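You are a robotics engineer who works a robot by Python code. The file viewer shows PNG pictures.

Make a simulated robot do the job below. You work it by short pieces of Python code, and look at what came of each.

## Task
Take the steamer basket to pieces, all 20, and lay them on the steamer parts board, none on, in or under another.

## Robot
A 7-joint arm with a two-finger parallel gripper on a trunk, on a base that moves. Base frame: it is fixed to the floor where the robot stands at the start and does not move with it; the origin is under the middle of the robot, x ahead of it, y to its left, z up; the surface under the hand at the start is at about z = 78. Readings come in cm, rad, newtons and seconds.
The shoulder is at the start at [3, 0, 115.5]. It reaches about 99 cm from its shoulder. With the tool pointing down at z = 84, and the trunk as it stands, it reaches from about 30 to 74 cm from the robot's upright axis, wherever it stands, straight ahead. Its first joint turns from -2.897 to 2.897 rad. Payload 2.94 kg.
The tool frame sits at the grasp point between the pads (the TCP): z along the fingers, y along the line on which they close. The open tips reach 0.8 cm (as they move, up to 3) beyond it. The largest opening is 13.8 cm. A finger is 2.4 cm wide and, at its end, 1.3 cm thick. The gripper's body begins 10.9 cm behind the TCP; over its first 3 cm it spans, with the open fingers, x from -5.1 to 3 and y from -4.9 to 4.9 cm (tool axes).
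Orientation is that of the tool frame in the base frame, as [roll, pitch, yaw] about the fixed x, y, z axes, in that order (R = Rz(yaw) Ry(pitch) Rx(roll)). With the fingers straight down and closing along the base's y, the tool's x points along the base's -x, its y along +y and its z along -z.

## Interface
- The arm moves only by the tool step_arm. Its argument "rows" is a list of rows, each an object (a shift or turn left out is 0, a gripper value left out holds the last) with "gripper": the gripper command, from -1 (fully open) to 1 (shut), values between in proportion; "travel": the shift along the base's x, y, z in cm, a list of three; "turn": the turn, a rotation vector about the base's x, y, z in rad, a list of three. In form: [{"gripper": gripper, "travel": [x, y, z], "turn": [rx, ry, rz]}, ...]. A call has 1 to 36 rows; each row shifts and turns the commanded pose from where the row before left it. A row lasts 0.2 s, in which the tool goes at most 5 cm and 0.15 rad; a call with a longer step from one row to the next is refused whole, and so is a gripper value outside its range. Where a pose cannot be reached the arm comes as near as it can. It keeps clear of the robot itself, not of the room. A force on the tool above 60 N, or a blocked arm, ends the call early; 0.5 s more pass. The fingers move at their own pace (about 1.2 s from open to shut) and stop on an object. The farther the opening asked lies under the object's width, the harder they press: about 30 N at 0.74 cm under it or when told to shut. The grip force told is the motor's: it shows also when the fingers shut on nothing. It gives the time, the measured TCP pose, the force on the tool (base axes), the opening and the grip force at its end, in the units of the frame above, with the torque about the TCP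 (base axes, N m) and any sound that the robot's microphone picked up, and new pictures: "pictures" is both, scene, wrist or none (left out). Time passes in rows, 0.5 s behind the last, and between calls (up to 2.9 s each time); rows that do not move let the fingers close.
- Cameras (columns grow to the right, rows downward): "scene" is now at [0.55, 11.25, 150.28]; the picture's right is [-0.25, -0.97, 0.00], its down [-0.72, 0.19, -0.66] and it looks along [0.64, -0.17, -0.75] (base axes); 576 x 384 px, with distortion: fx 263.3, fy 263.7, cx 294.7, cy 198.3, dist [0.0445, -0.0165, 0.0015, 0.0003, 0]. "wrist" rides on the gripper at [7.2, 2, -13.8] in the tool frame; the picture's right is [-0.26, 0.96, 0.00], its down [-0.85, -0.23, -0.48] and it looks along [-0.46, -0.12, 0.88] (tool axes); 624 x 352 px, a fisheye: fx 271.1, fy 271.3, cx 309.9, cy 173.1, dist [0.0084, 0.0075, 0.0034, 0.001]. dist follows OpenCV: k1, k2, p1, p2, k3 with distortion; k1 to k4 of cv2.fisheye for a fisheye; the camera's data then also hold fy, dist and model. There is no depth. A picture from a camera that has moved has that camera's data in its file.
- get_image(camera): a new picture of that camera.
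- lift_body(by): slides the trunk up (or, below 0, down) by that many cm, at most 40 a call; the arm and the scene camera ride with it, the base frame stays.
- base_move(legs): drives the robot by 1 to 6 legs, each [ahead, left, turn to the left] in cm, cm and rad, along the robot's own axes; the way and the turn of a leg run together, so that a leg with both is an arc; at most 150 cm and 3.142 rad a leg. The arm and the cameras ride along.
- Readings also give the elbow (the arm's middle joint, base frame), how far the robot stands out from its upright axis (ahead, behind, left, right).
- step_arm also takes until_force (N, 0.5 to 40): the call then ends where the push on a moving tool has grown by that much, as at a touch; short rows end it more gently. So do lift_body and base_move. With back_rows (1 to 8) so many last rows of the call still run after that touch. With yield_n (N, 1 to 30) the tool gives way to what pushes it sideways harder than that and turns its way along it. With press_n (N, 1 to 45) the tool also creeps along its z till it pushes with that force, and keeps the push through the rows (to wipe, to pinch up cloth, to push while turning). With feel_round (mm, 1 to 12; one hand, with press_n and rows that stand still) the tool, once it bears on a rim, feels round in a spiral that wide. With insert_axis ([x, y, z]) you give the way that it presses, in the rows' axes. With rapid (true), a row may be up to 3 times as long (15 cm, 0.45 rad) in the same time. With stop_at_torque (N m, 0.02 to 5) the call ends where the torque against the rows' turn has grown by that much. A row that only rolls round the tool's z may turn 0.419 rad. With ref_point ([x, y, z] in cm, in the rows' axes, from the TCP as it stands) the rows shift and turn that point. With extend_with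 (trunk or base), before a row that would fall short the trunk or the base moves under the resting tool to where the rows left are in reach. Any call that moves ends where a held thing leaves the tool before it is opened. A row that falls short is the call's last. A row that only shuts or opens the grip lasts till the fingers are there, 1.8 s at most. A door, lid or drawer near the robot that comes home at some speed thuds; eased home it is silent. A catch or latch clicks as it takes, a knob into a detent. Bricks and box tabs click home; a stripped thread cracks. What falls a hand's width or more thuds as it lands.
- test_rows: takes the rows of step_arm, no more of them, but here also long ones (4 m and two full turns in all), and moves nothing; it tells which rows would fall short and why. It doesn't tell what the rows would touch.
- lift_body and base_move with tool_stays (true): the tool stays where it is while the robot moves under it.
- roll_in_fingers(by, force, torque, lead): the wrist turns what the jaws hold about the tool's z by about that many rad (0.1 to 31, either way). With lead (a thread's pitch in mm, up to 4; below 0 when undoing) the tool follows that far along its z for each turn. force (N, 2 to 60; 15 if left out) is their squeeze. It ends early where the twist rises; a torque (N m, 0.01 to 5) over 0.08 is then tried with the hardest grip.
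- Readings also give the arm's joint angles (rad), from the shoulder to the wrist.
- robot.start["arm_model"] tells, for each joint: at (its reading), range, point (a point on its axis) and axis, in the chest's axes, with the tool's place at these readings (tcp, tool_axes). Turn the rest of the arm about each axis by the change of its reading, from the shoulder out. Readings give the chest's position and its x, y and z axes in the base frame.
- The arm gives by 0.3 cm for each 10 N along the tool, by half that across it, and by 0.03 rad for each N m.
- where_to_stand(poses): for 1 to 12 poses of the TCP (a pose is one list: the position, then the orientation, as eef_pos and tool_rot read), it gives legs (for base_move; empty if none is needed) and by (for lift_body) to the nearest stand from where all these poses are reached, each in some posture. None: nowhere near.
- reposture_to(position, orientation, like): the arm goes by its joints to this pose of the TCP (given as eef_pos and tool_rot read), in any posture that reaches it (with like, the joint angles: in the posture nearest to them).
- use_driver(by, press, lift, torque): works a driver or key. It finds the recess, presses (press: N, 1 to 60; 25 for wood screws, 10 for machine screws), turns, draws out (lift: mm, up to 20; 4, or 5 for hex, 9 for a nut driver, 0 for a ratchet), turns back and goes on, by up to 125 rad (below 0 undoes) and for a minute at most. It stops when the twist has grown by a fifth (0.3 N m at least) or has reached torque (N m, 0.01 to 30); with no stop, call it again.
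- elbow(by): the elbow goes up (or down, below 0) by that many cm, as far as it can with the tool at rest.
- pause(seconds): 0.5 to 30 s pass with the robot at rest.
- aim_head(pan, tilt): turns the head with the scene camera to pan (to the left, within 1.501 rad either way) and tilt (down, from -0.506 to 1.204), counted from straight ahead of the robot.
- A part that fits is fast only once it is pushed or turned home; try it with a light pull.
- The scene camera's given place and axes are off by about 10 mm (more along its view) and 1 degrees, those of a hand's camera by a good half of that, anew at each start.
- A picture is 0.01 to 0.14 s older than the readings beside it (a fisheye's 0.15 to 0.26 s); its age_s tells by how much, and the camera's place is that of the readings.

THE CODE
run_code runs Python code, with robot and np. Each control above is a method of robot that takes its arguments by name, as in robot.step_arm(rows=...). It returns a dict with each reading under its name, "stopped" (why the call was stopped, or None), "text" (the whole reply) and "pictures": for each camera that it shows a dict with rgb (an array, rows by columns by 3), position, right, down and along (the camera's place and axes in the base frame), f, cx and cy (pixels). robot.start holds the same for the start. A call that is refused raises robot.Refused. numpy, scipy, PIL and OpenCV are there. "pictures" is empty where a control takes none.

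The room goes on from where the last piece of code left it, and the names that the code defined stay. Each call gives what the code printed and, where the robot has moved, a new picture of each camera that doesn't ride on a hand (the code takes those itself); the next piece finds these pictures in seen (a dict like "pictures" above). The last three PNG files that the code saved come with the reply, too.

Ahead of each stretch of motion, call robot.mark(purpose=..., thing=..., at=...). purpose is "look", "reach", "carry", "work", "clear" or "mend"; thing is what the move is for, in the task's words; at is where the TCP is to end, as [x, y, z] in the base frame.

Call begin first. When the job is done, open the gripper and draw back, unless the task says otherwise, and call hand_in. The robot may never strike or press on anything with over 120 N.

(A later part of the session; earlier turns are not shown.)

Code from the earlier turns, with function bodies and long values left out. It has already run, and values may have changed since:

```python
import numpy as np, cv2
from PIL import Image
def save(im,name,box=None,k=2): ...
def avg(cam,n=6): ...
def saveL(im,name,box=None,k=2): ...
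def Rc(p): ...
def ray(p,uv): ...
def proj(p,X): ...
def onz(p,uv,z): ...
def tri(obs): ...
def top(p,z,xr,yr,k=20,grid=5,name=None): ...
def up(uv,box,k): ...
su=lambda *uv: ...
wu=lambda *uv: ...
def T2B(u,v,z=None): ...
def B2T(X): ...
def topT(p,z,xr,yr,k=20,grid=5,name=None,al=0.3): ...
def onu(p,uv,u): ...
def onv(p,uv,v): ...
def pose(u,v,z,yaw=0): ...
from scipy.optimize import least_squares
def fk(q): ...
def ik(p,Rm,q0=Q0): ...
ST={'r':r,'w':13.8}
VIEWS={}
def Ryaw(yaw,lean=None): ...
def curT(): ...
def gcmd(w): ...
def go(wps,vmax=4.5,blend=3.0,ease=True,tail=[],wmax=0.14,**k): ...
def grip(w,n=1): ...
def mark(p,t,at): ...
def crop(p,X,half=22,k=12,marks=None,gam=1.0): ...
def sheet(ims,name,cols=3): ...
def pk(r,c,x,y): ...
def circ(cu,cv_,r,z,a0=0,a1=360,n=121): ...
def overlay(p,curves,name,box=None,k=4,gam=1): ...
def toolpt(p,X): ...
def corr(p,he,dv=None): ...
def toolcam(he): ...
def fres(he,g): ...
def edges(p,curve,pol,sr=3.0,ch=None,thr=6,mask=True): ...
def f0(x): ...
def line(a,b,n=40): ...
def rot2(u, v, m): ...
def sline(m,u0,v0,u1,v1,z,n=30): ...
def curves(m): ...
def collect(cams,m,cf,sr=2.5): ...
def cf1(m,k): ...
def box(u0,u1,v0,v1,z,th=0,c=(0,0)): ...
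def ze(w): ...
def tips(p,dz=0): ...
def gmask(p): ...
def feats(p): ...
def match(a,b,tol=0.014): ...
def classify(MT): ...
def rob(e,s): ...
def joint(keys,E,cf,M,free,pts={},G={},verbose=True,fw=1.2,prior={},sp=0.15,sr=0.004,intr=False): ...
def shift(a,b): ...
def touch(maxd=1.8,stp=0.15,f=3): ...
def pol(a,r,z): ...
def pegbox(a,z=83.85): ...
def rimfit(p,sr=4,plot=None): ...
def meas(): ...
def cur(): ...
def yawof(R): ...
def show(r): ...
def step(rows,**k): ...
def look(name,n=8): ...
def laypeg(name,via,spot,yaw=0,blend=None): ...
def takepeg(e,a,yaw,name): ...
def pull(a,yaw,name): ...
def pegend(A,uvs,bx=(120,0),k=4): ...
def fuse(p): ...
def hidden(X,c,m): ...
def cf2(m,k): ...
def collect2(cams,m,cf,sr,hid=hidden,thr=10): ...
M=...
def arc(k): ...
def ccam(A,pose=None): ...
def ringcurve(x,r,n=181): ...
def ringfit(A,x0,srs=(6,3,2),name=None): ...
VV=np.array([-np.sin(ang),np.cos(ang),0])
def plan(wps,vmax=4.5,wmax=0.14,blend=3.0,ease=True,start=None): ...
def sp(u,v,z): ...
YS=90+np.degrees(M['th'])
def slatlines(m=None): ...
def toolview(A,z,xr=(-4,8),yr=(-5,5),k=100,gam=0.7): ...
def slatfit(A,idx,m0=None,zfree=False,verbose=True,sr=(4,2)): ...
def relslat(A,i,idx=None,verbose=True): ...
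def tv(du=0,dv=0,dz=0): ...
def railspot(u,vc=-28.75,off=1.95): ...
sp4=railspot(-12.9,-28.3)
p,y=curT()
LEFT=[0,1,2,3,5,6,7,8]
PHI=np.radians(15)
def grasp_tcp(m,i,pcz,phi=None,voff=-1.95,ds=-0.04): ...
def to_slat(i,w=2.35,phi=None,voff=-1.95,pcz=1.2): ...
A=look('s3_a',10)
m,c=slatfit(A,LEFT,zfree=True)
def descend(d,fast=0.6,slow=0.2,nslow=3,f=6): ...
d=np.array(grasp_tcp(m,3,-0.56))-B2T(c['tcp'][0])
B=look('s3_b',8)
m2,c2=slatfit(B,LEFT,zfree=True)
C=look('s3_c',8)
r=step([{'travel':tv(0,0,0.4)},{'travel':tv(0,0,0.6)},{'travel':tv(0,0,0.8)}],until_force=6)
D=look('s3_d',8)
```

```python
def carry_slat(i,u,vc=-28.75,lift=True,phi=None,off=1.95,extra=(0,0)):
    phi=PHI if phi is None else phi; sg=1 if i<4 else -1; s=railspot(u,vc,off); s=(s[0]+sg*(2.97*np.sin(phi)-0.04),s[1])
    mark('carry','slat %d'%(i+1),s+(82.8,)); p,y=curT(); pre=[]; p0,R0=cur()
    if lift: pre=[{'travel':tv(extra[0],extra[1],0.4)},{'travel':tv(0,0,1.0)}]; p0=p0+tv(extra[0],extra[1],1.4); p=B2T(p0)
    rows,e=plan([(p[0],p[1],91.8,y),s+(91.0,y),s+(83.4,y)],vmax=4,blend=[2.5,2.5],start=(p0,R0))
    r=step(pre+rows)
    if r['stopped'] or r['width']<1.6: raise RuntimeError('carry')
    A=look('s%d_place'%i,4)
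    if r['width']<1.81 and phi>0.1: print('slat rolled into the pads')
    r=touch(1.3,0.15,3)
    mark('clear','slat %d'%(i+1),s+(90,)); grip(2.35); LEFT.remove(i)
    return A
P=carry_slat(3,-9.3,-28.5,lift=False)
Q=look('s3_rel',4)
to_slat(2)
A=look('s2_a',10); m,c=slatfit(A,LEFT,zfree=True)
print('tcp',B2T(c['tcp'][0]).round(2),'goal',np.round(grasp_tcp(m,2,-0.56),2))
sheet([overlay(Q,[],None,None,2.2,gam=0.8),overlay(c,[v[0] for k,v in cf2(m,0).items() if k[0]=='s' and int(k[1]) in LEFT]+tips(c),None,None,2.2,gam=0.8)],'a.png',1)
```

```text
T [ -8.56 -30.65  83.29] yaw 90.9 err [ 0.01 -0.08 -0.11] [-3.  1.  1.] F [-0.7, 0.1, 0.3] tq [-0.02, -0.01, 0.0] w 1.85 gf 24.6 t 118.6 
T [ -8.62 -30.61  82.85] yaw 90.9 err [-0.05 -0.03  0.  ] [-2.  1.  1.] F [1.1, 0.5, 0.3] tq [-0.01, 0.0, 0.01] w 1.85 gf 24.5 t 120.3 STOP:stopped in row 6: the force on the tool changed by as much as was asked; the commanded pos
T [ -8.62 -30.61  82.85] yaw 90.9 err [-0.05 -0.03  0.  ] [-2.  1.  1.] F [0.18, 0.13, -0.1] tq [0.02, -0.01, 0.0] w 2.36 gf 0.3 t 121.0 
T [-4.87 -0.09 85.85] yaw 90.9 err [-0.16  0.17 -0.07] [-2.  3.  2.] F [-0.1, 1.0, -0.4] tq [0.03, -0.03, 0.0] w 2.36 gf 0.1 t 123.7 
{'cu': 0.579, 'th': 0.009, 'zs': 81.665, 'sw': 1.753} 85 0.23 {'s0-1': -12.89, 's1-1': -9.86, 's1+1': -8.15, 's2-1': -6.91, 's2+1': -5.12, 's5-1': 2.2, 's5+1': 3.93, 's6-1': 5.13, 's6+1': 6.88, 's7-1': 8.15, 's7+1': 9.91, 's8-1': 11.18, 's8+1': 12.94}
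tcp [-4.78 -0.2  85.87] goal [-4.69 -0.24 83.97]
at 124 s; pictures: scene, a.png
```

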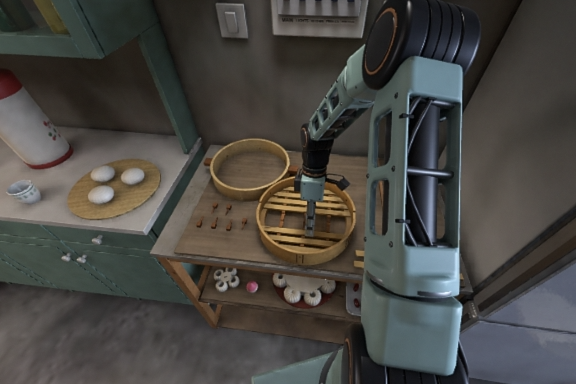

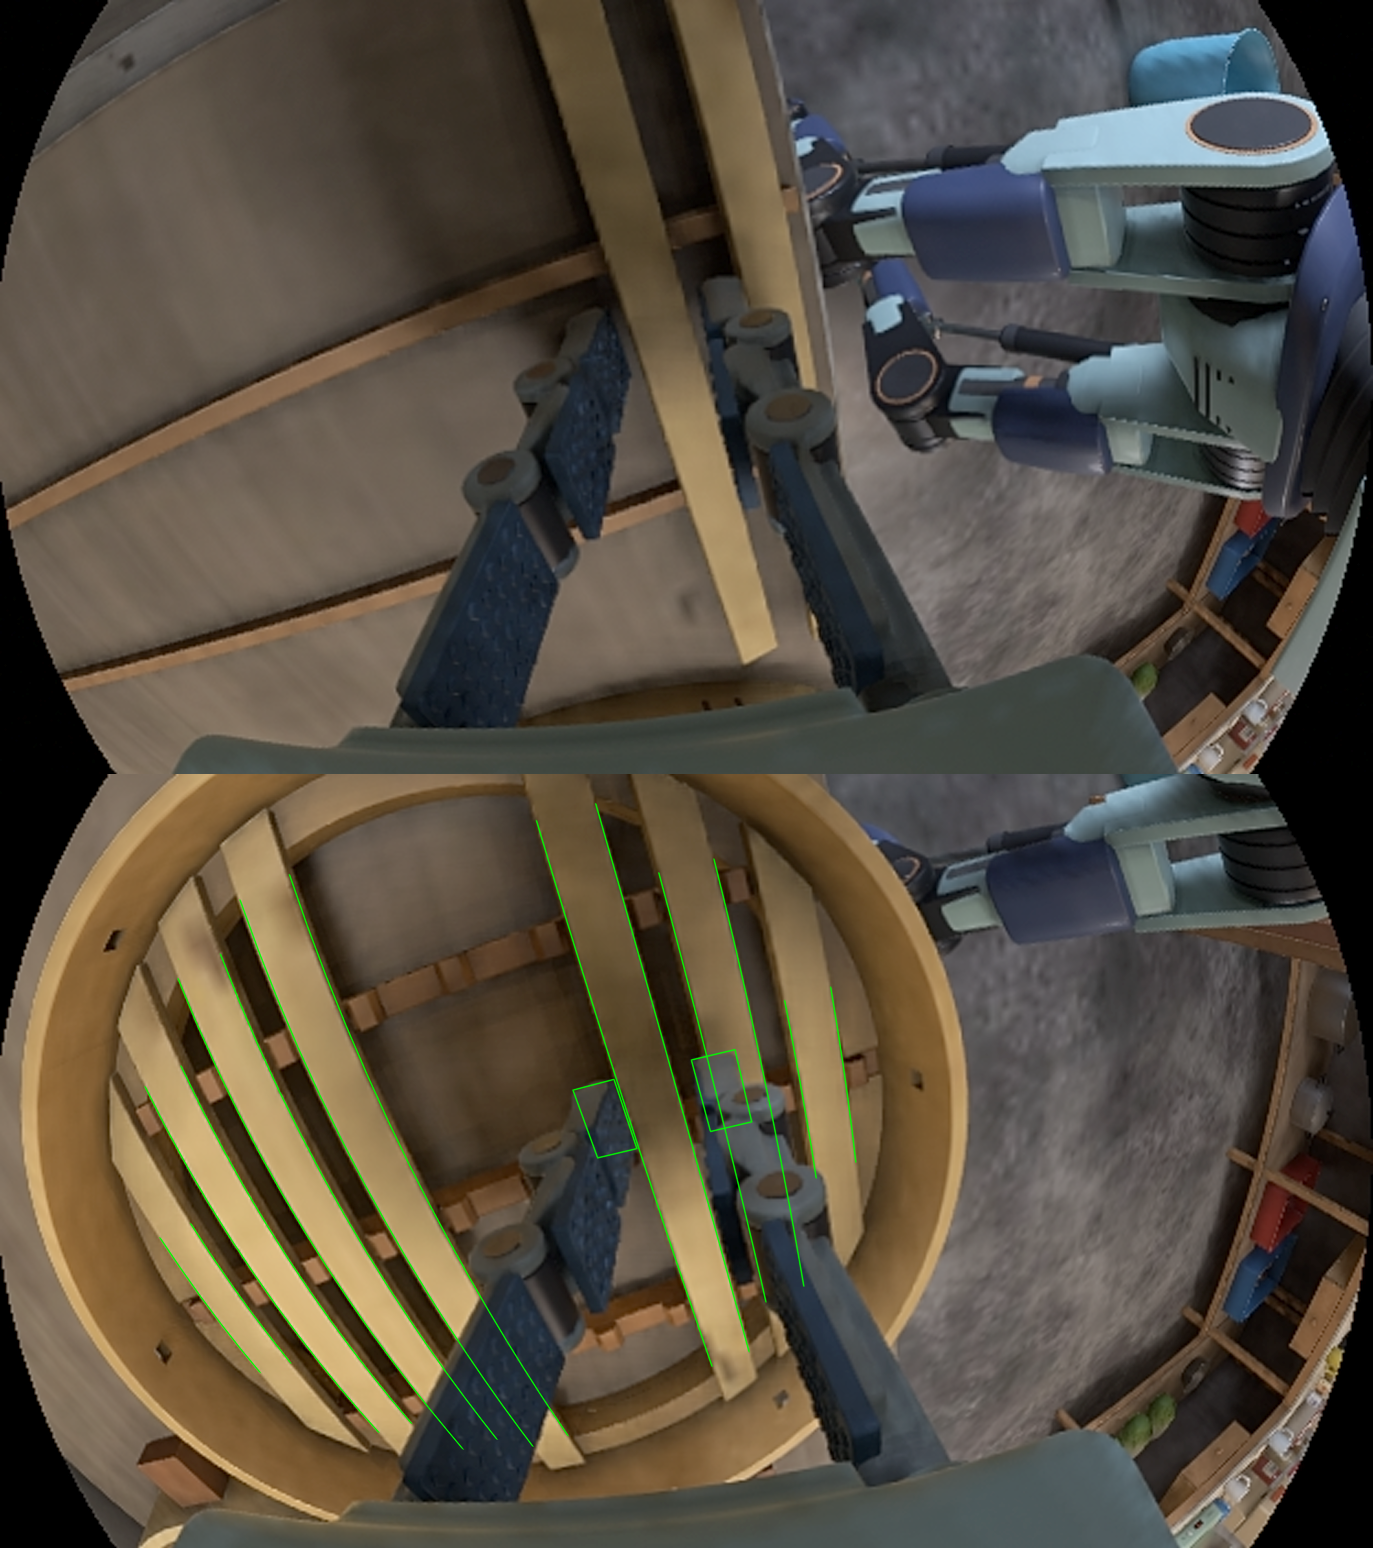

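```python
def take_slat(i,m,c,pcz=-0.56,phi=None,voff=-1.95,ds=-0.04):
    g=np.array(grasp_tcp(m,i,pcz,phi,voff,ds)); d=g-B2T(c['tcp'][0]); d[2]=g[2]-m['zs']+81.86-curT()[0][2]; print('d',d.round(2))
    assert abs(d[0])<0.5 and abs(d[1])<0.5
    r=descend(d)
    if r['stopped']: raise RuntimeError('descend')
    r=grip(1.1)
    if not 1.6<r['width']<2.0: raise RuntimeError('grip')
def above(i,**k):
    to_slat(i,**k); A=look('s%d_a'%i,10); m,c=slatfit(A,LEFT,zfree=True); return A,m,c
def ovl(c,m): return overlay(c,[v[0] for k,v in cf2(m,0).items() if k[0]=='s' and int(k[1]) in LEFT]+tips(c),None,None,2.2,gam=0.8)
take_slat(2,m,c); P=carry_slat(2,-5.7,-28.6); Q=look('s2_rel',4)
A,m,c=above(1)
sheet([overlay(Q,[],None,None,2.2,gam=0.8),ovl(c,m)],'a.png',1)
```

```text
d [ 0.09 -0.04 -1.74]
T [-4.73 -0.31 84.24] yaw 90.9 err [-0.08 -0.04  0.07] [-2.  0.  2.] F [0.4, -1.0, 2.2] tq [0.01, 0.05, -0.01] w 2.36 gf 0.0 t 125.2 
T [-4.75 -0.28 84.21] yaw 90.9 err [-0.1  -0.    0.03] [-2.  0.  2.] F [0.03, -0.06, -0.23] tq [0.0, -0.03, 0.0] w 1.85 gf 25.2 t 125.9 
T [ -4.87 -30.76  83.12] yaw 90.8 err [ 0.1  -0.14 -0.28] [ 2.  2. -1.] F [-0.2, 0.6, 0.6] tq [-0.01, -0.04, -0.01] w 1.85 gf 24.5 t 129.3 
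T [ -5.03 -30.61  82.79] yaw 90.8 err [-0.07  0.03  0.  ] [ 2.  2. -1.] F [-0.5, -0.4, 0.6] tq [-0.04, 0.0, 0.01] w 1.85 gf 24.5 t 130.9 STOP:stopped in row 6: the force on the tool changed by as much as was asked; the commanded pos
T [ -5.08 -30.61  82.78] yaw 90.8 err [-0.13  0.03 -0.01] [ 2.  2. -1.] F [-0.17, 0.28, 0.21] tq [0.03, -0.02, 0.02] w 2.33 gf 0.0 t 131.5 
T [-7.71 -0.17 85.76] yaw 90.8 err [ 0.01  0.13 -0.16] [2. 4. 0.] F [0.0, 0.6, 0.5] tq [0.0, 0.02, -0.01] w 2.33 gf 0.1 t 134.3 
{'cu': 0.382, 'th': 0.01, 'zs': 81.724, 'sw': 1.765} 76 0.14 {'s1-1': -9.93, 's1+1': -8.12, 's5-1': 2.2, 's5+1': 3.94, 's6-1': 5.13, 's6+1': 6.88, 's7-1': 8.15, 's7+1': 9.91, 's8-1': 11.16, 's8+1': 12.93}
at 134 s; pictures: scene, a.png
```

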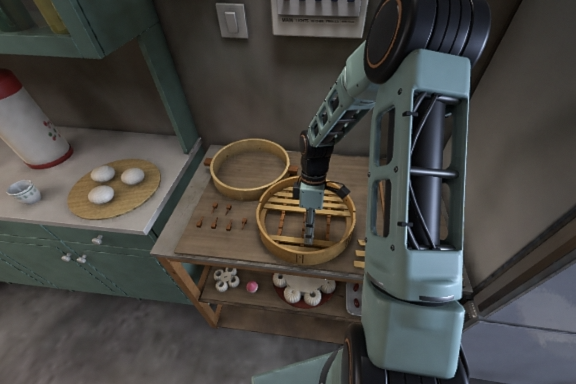

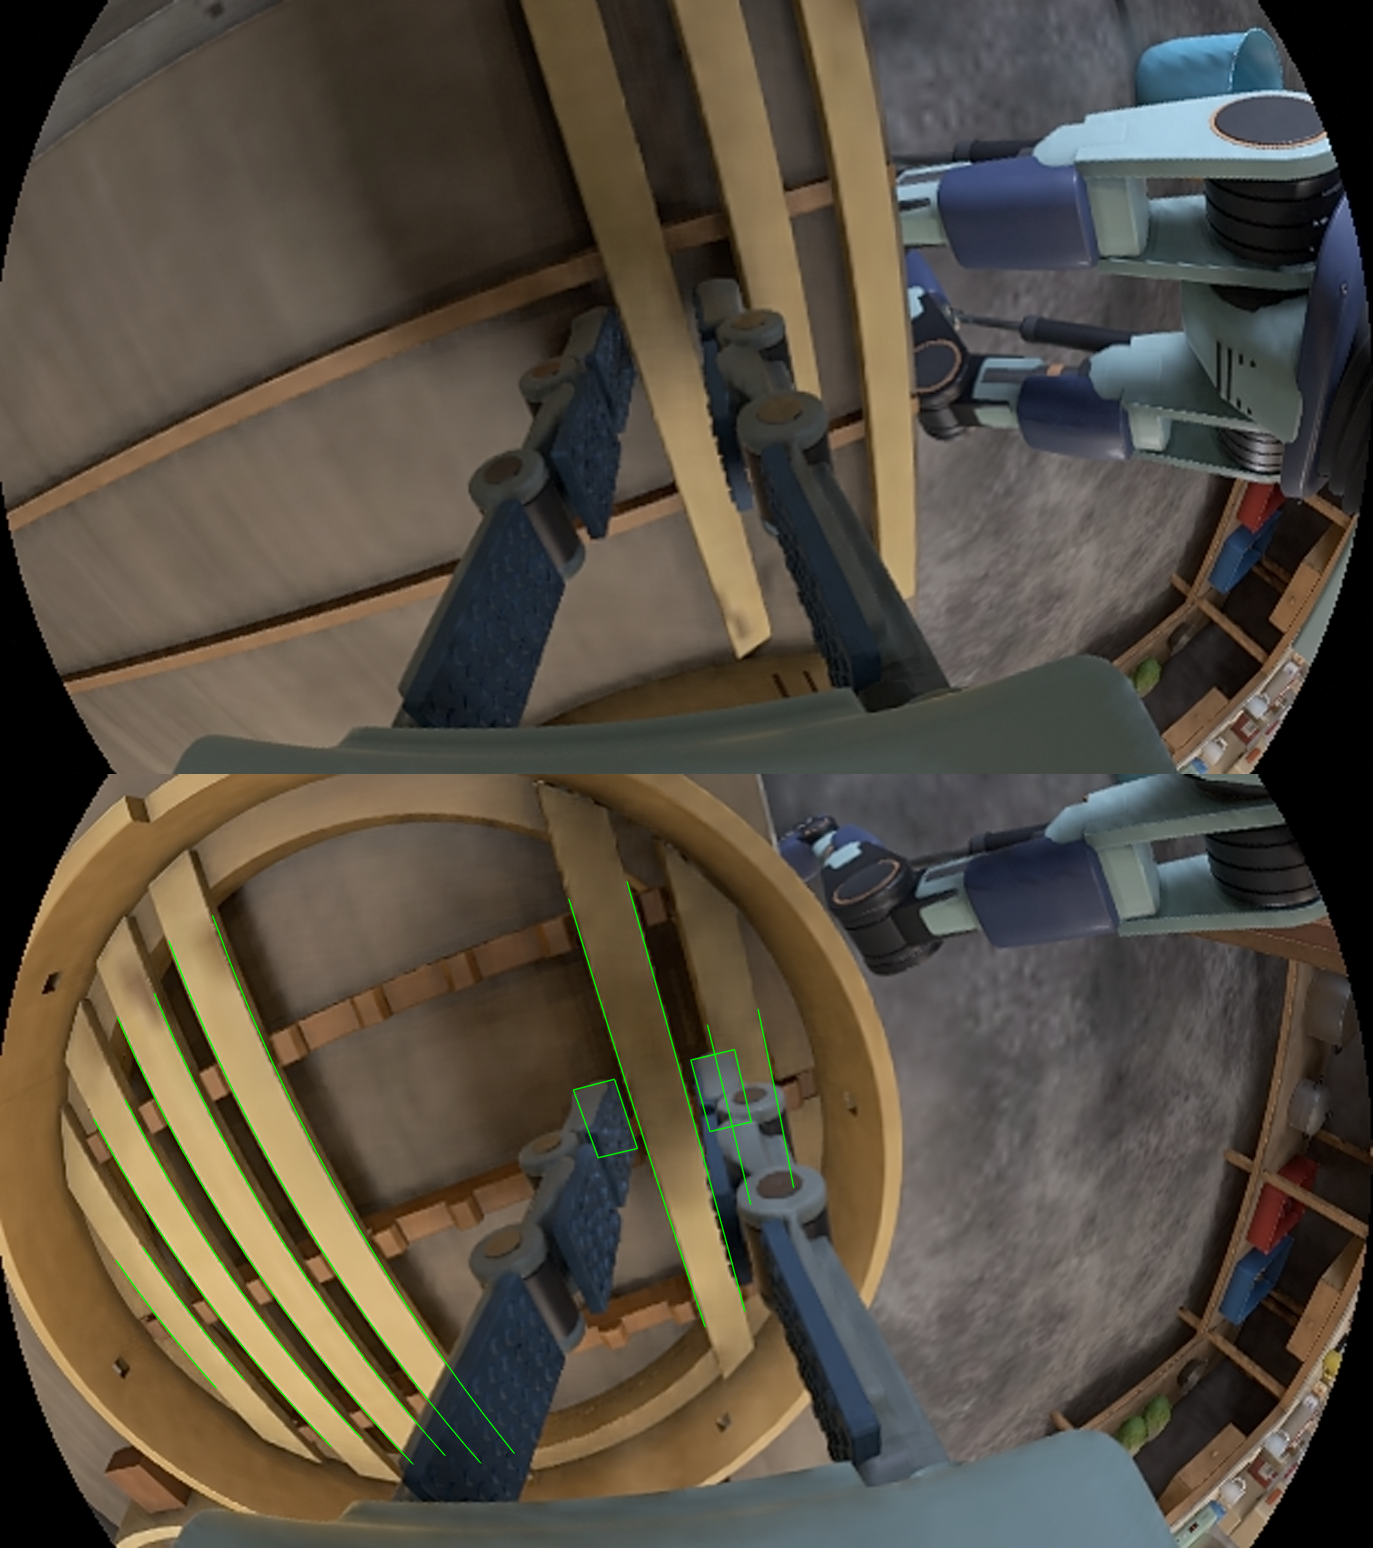

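```python
def circfit(c,r,z,pol,a0=0,a1=360,sr=4,ch=None,thr=6):
    e=[t for t in edges(c,circ(m['cu'],m['cv'],r,z,a0,a1,200),pol,sr,ch,thr=thr) if gmask(c)[int(t[1][1]),int(t[1][0])]]
    X=B2T(onz(c,np.array([t[1] for t in e]),z)); f=least_squares(lambda q:np.hypot(X[:,0]-q[0],X[:,1]-q[1])-q[2],[m['cu'],m['cv'],r],loss='cauchy',f_scale=0.04); return f.x.round(2),len(e)
for k in ('s4_above','s4_b','s3_c','s2_a','s1_a'):
    cc=ccam(VIEWS[k]); print(k,circfit(cc,14.8,85.55,1),circfit(cc,15.55,85.55,-1))
a=topT(c,81.25,(-17,17),(-15,19),26,grid=1,al=0.12); b=topT(c,85.55,(-17,17),(-15,19),26,grid=1,al=0.12); sheet([a,b],'a.png',2)
```

```text
s4_above (array([ 0.44,  1.77, 14.68]), 85) (array([ 0.45,  1.79, 15.35]), 77)
s4_b (array([ 0.49,  1.83, 14.88]), 85) (array([ 0.49,  1.84, 15.57]), 76)
s3_c (array([ 0.48,  1.9 , 14.88]), 79) (array([ 0.48,  1.92, 15.58]), 53)
s2_a (array([ 0.51,  1.8 , 14.68]), 71) (array([ 0.54,  1.82, 15.35]), 34)
s1_a (array([ 0.3 ,  1.74, 14.74]), 36) (array([ 0.33,  1.73, 15.42]), 26)
at 134 s; pictures: a.png
```

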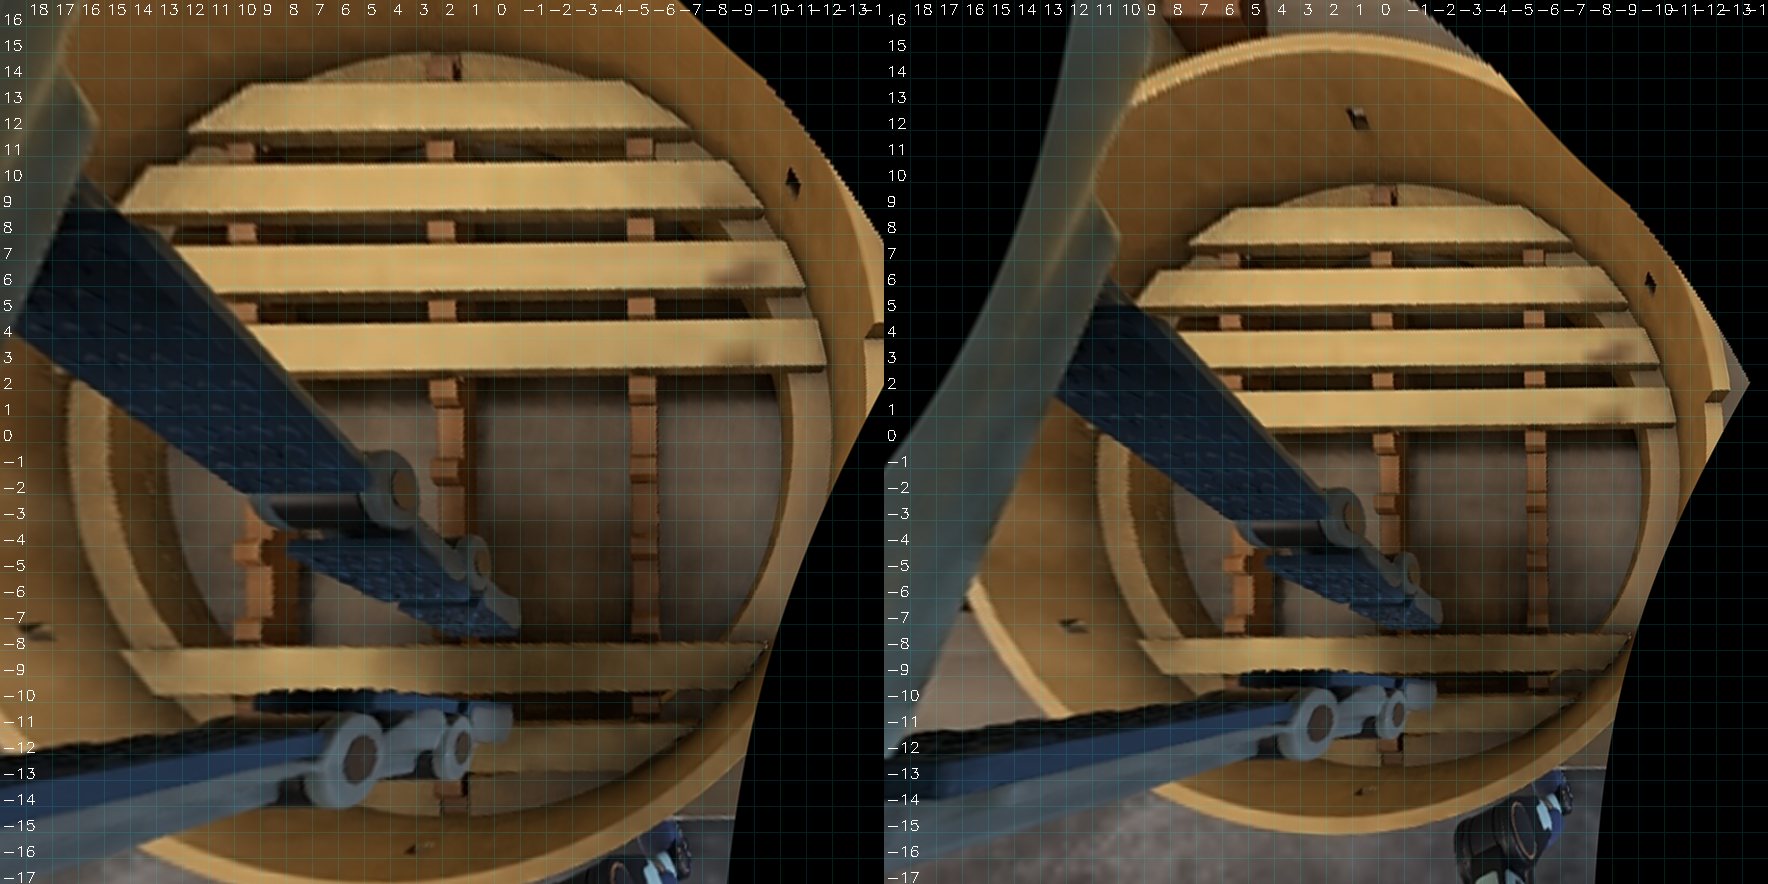

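```python
M.update(cu=0.48,cv=1.83,th=0.011); YS=90+np.degrees(M['th'])
def to_slat(i,w=2.35,phi=None,voff=-1.95,pcz=1.2,ds=-0.04):
    phi=PHI if phi is None else phi; sg=1 if i<4 else -1; p,y=curT(); g=grasp_tcp(M,i,pcz,phi,voff,ds)
    mark('reach','slat %d'%(i+1),grasp_tcp(M,i,-0.56,phi,voff))
    ST['lean']=sg*phi*VV
    wps=[(p[0],p[1],90.5,y,ST['w']),(g[0]+(sg*1.0 if i in (0,8) else 0),g[1],91.8,YS,w),g+(YS,w)]
    return go(wps,blend=[2.5,2.5],vmax=4.2,tail=[{}])
take_slat(1,m,c); P=carry_slat(1,-2.1); Q=look('s1_rel',4)
A,m,c=above(0,w=2.2,voff=-1.85,ds=0.4)
sheet([overlay(Q,[],None,None,2.2,gam=0.8),ovl(c,m)],'a.png',1)
```

```text
d [-0.18 -0.02 -1.73]
T [-7.96 -0.29 84.35] yaw 90.8 err [-0.07  0.01  0.  ] [2. 1. 0.] F [0.6, 0.2, 0.4] tq [0.01, 0.0, 0.01] w 2.33 gf 0.0 t 136.2 STOP:stopped in row 5: the force on the tool changed by as much as was asked; the commanded pos
Traceback (most recent call last):
  File "code53", line 9, in <module>
    take_slat(1,m,c); P=carry_slat(1,-2.1); Q=look('s1_rel',4)
    ~~~~~~~~~^^^^^^^
  File "code51", line 6, in take_slat
    if r['stopped']: raise RuntimeError('descend')
                     ^^^^^^^^^^^^^^^^^^^^^^^^^^^^^
RuntimeError: descend
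at 136 s; pictures: scene
```

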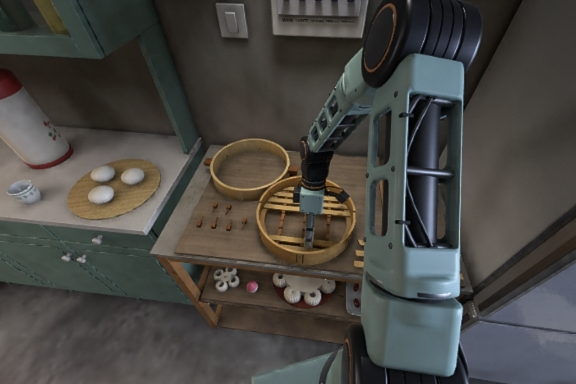

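```python
B=look('s1_b',10); m2,c2=slatfit(B,LEFT,zfree=True); print('left',(np.array(grasp_tcp(m2,1,-0.56))-B2T(c2['tcp'][0])).round(2))
sheet([ovl(c2,m2),overlay(B,[],None,(200,60,408,177),6.6,gam=0.7)[:774,:1373]],'a.png',1) if False else None
Image.fromarray(ovl(c2,m2)).save('a.png'); overlay(B,[],'b.png',(220,40,420,220),6,gam=0.7);
```

```text
{'cu': 0.461, 'th': 0.011, 'zs': 81.859, 'sw': 1.765} 70 0.16 {'s1+1': -8.14, 's5-1': 2.18, 's5+1': 3.93, 's6-1': 5.12, 's6+1': 6.88, 's7-1': 8.15, 's7+1': 9.91, 's8-1': 11.16, 's8+1': 12.94}
left [ 0.11  0.05 -0.18]
at 136 s; pictures: a.png, b.png
```

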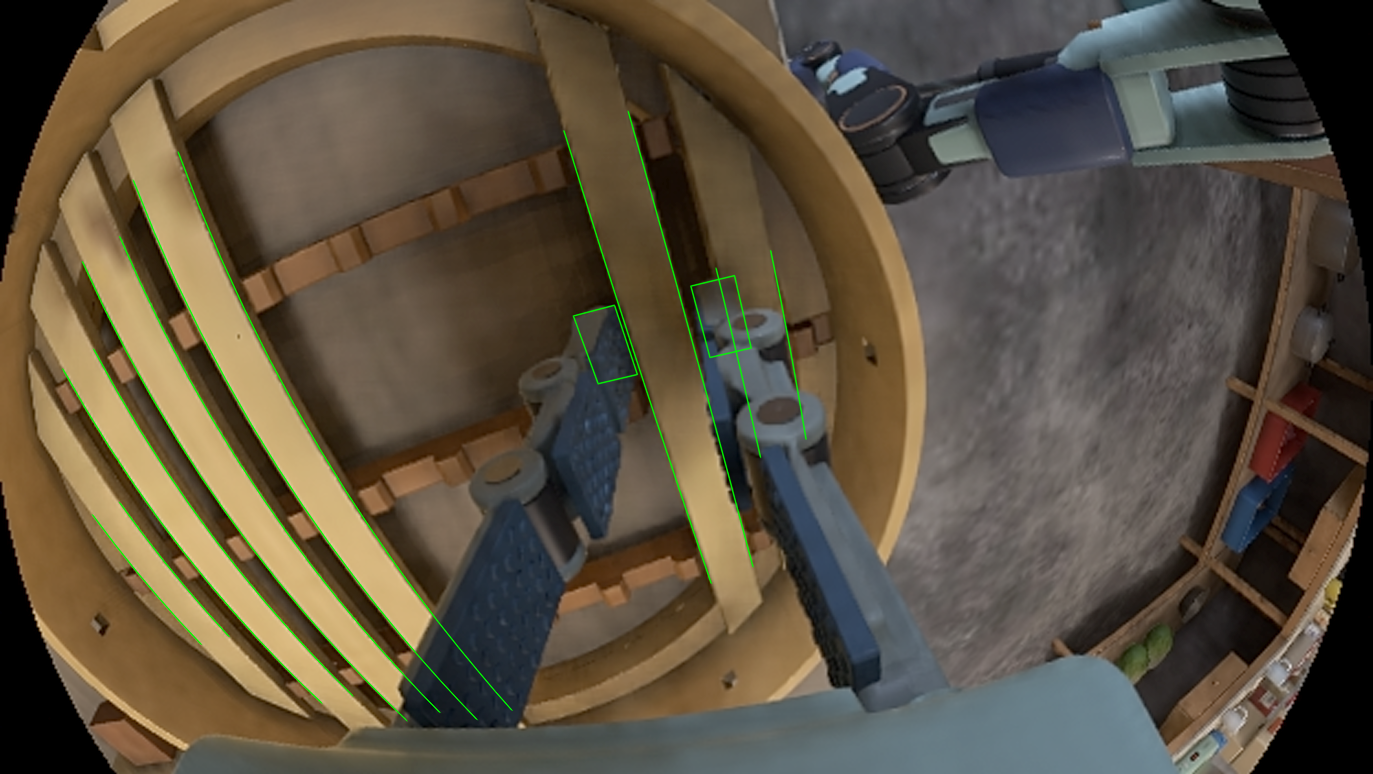

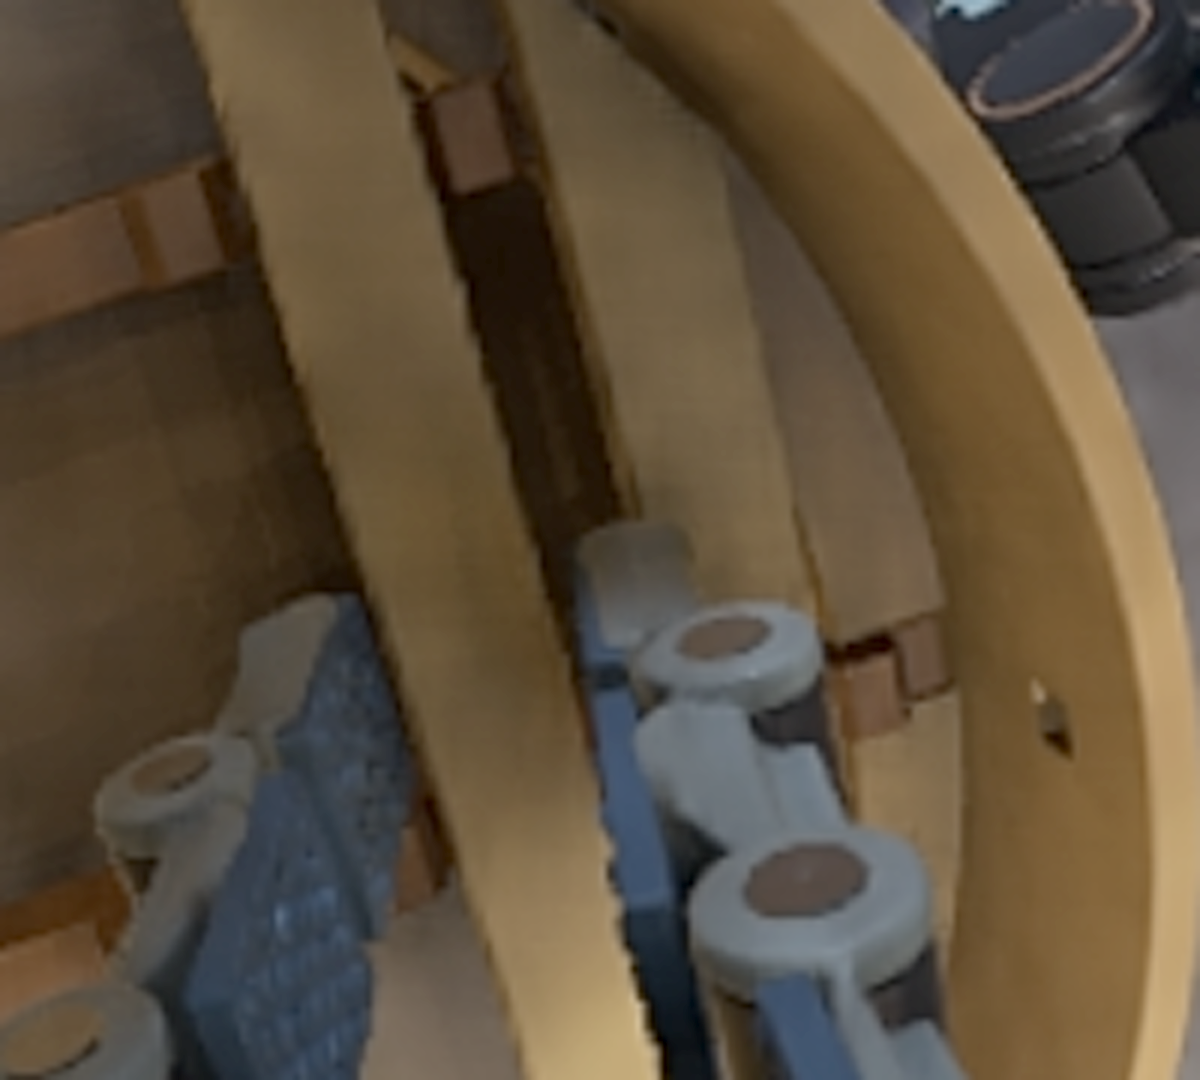

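```python
mark('reach','slat 2',grasp_tcp(M,1,-0.56))
r=step([{'travel':tv(0.11,0,0),'gripper':gcmd(1.98)},{'travel':tv(0,0,-0.1)},{'travel':tv(0,0,-0.1)}],until_force=6); ST['w']=1.98
assert not r['stopped']
r=grip(1.1); assert 1.6<r['width']<2.0
P=carry_slat(1,-2.1); Q=look('s1_rel',4)
A,m,c=above(0,w=2.2,voff=-1.85,ds=0.4)
sheet([overlay(Q,[],None,None,2.2,gam=0.8),ovl(c,m)],'a.png',1)
```

```text
T [-7.78 -0.46 84.05] yaw 90.8 err [ 0.01 -0.16 -0.1 ] [3. 3. 0.] F [0.0, 0.0, -0.6] tq [0.04, 0.05, 0.03] w 1.92 gf 0.4 t 137.1 
T [-7.78 -0.46 84.04] yaw 90.8 err [-0.   -0.14 -0.09] [2. 3. 0.] F [0.23, 0.11, -0.04] tq [0.03, 0.02, -0.01] w 1.84 gf 29.7 t 137.8 
T [ -1.33 -30.72  83.59] yaw 90.8 err [0.04 0.   0.19] [ 3.  4. -0.] F [-0.2, -0.6, 0.2] tq [0.01, 0.03, -0.03] w 1.84 gf 30.2 t 141.2 
T [ -1.16 -30.76  82.76] yaw 90.8 err [ 0.2  -0.03  0.  ] [ 3.  3. -0.] F [0.2, -0.8, 0.0] tq [0.0, 0.01, 0.0] w 1.84 gf 30.5 t 143.1 STOP:stopped in row 7: the force on the tool changed by as much as was asked; the commanded pos
T [ -1.16 -30.76  82.76] yaw 90.8 err [ 0.2  -0.03  0.  ] [ 3.  3. -0.] F [-0.14, 0.31, -0.21] tq [0.02, 0.01, -0.02] w 2.28 gf 0.0 t 143.7 
T [-10.4   -0.16  85.75] yaw 90.3 err [-0.04 -0.02 -0.17] [-3. -2. -5.] F [0.0, -1.3, 0.0] tq [0.0, 0.01, -0.01] w 2.18 gf 0.0 t 146.6 
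{'cu': 0.405, 'th': 0.012, 'zs': 81.86, 'sw': 1.756} 74 0.1 {'s5-1': 2.14, 's5+1': 3.9, 's6-1': 5.15, 's6+1': 6.9, 's7-1': 8.15, 's7+1': 9.91, 's8-1': 11.17, 's8+1': 12.92}
at 147 s; pictures: scene, a.png
```

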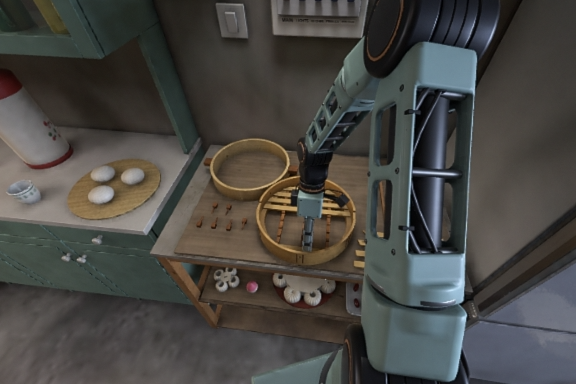

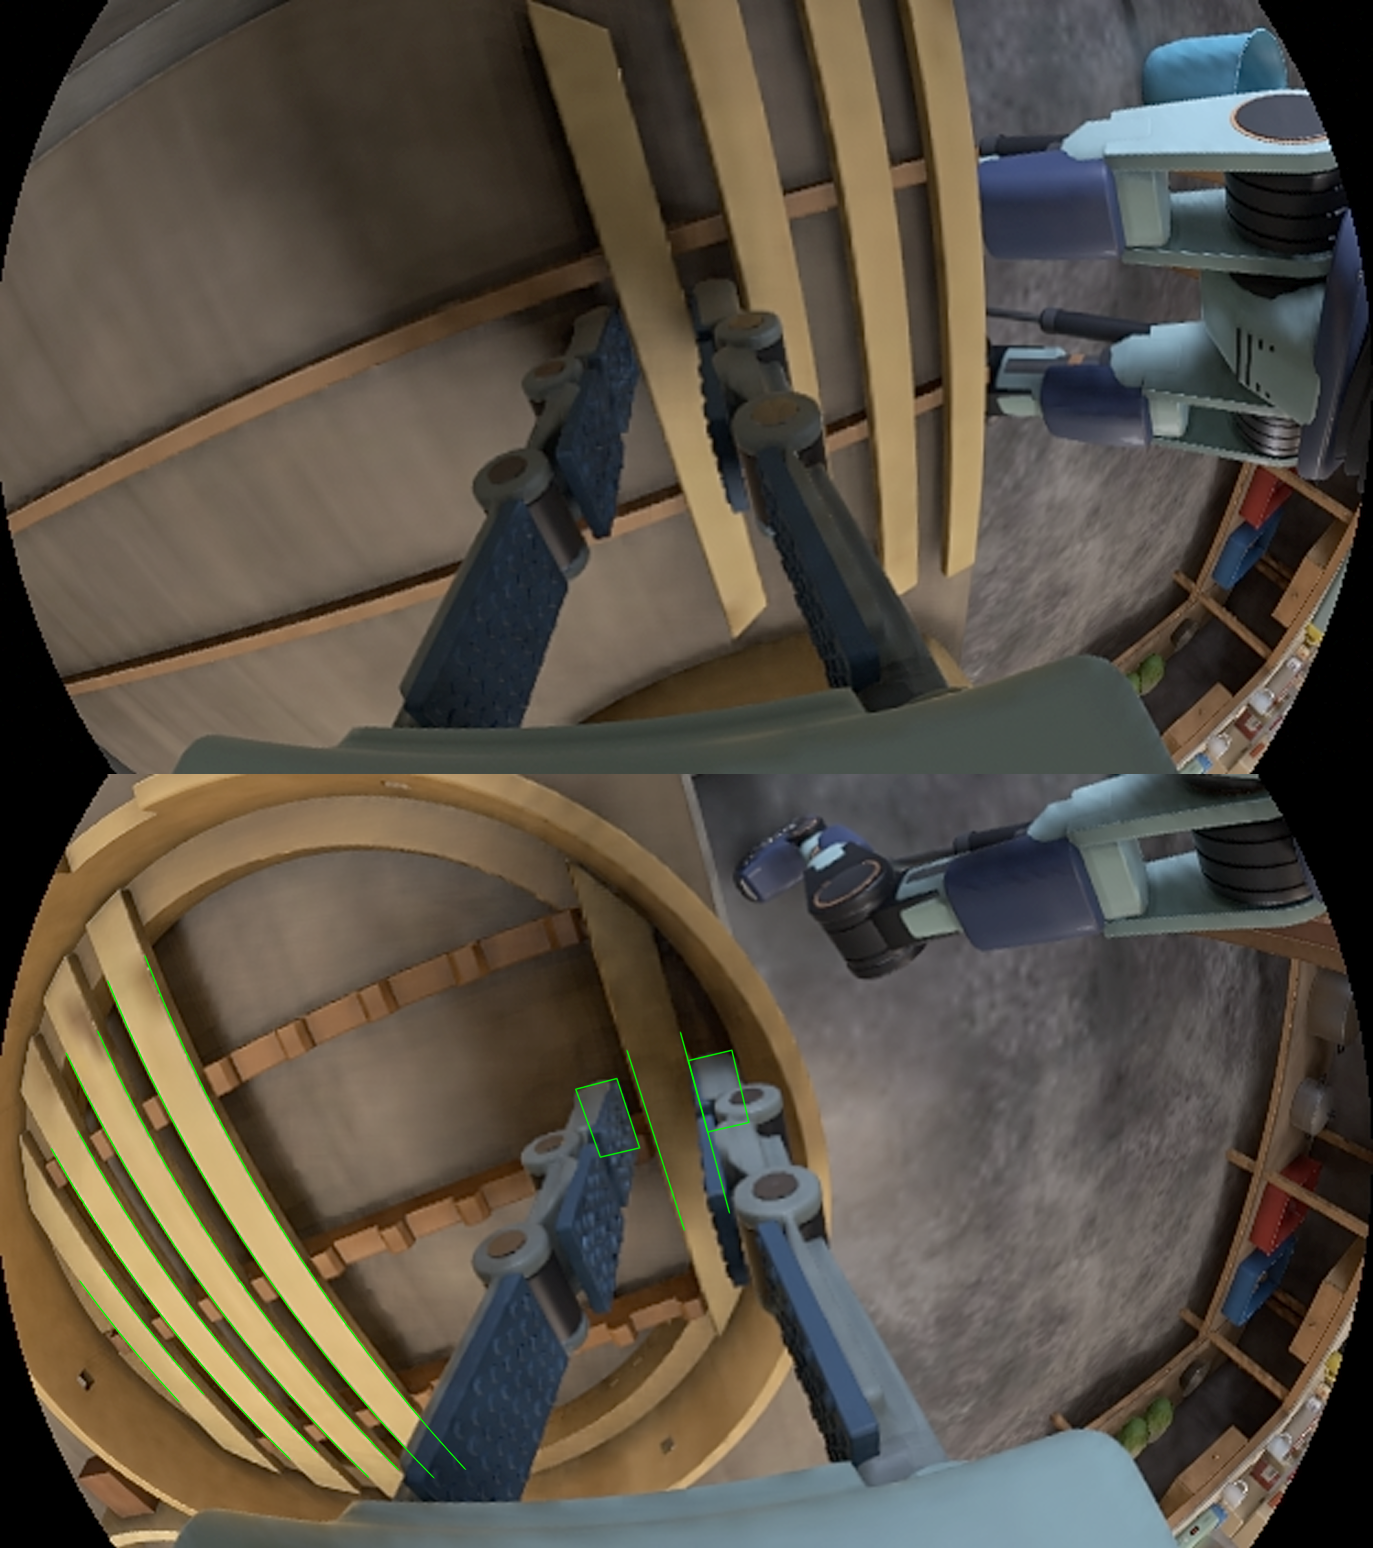

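```python
def take_slat(i,m,c,pcz=-0.58,phi=None,voff=-1.95,ds=0.0,narrow=True):
    g=np.array(grasp_tcp(m,i,pcz,phi,voff,ds)); d=g-B2T(c['tcp'][0]); d[2]=g[2]-m['zs']+81.86-curT()[0][2]; print('d',d.round(2))
    assert abs(d[0])<0.8 and abs(d[1])<0.5
    zf=d[2]+0.55; n=max(1,int(np.ceil(-zf/0.6)))
    rows=[{'travel':tv(d[0]/n,d[1]/n,zf/n)}]*n+[{'travel':tv(0,0,-0.2)},{'travel':tv(0,0,-0.15)},{'travel':tv(0,0,-0.1)},{'travel':tv(0,0,-0.1)}]
    if narrow: rows[-1]['gripper']=gcmd(1.98)
    r=step(rows,until_force=6)
    if r['stopped']: raise RuntimeError('descend')
    r=grip(1.1)
    if not 1.6<r['width']<2.0: raise RuntimeError('grip')
take_slat(0,m,c,voff=-1.85,narrow=False); P=carry_slat(0,1.55,off=1.85); Q=look('s0_rel',4)
A,m,c=above(5)
sheet([overlay(Q,[],None,None,2.2,gam=0.8),ovl(c,m)],'a.png',1)
```

```text
d [-0.44 -0.01 -1.74]
T [-10.79  -0.17  84.16] yaw 90.3 err [ 0.02 -0.01  0.01] [-2. -2. -4.] F [0.5, 0.0, 0.1] tq [-0.04, 0.04, -0.03] w 2.18 gf 0.0 t 148.2 
T [-10.79  -0.17  84.16] yaw 90.3 err [ 0.01 -0.01  0.01] [-2. -2. -4.] F [-0.21, 0.24, -0.14] tq [0.02, -0.03, 0.0] w 1.84 gf 25.2 t 148.9 
T [  2.19 -30.5   83.4 ] yaw 90.5 err [-0.08  0.08  0.  ] [ 0. -0. -0.] F [0.4, -0.4, -0.5] tq [-0.02, 0.0, 0.01] w 1.84 gf 25.1 t 152.3 
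T [  2.32 -30.46  82.61] yaw 90.5 err [ 0.05  0.11 -0.  ] [ 0. -0. -0.] F [-0.3, 0.1, -0.1] tq [0.03, 0.0, 0.02] w 1.84 gf 25.1 t 154.2 STOP:stopped in row 7: the force on the tool changed by as much as was asked; the commanded pos
T [  2.25 -30.55  82.72] yaw 90.5 err [-0.02  0.02  0.11] [ 0. -0. -0.] F [0.07, -0.28, -0.17] tq [0.0, 0.0, 0.02] w 2.32 gf 0.1 t 154.7 
T [ 2.920e+00 -3.000e-02  8.581e+01] yaw 90.7 err [ 0.14  0.07 -0.11] [4. 4. 1.] F [-0.1, -0.3, 0.0] tq [0.0, -0.01, 0.03] w 2.32 gf 0.1 t 157.5 
{'cu': 0.612, 'th': 0.012, 'zs': 81.73, 'sw': 1.748} 35 0.1 {'s5-1': 2.15, 's5+1': 3.89, 's6-1': 5.15, 's6+1': 6.9, 's7-1': 8.16, 's7+1': 9.92, 's8+1': 12.92}
at 158 s; pictures: scene, a.png
```

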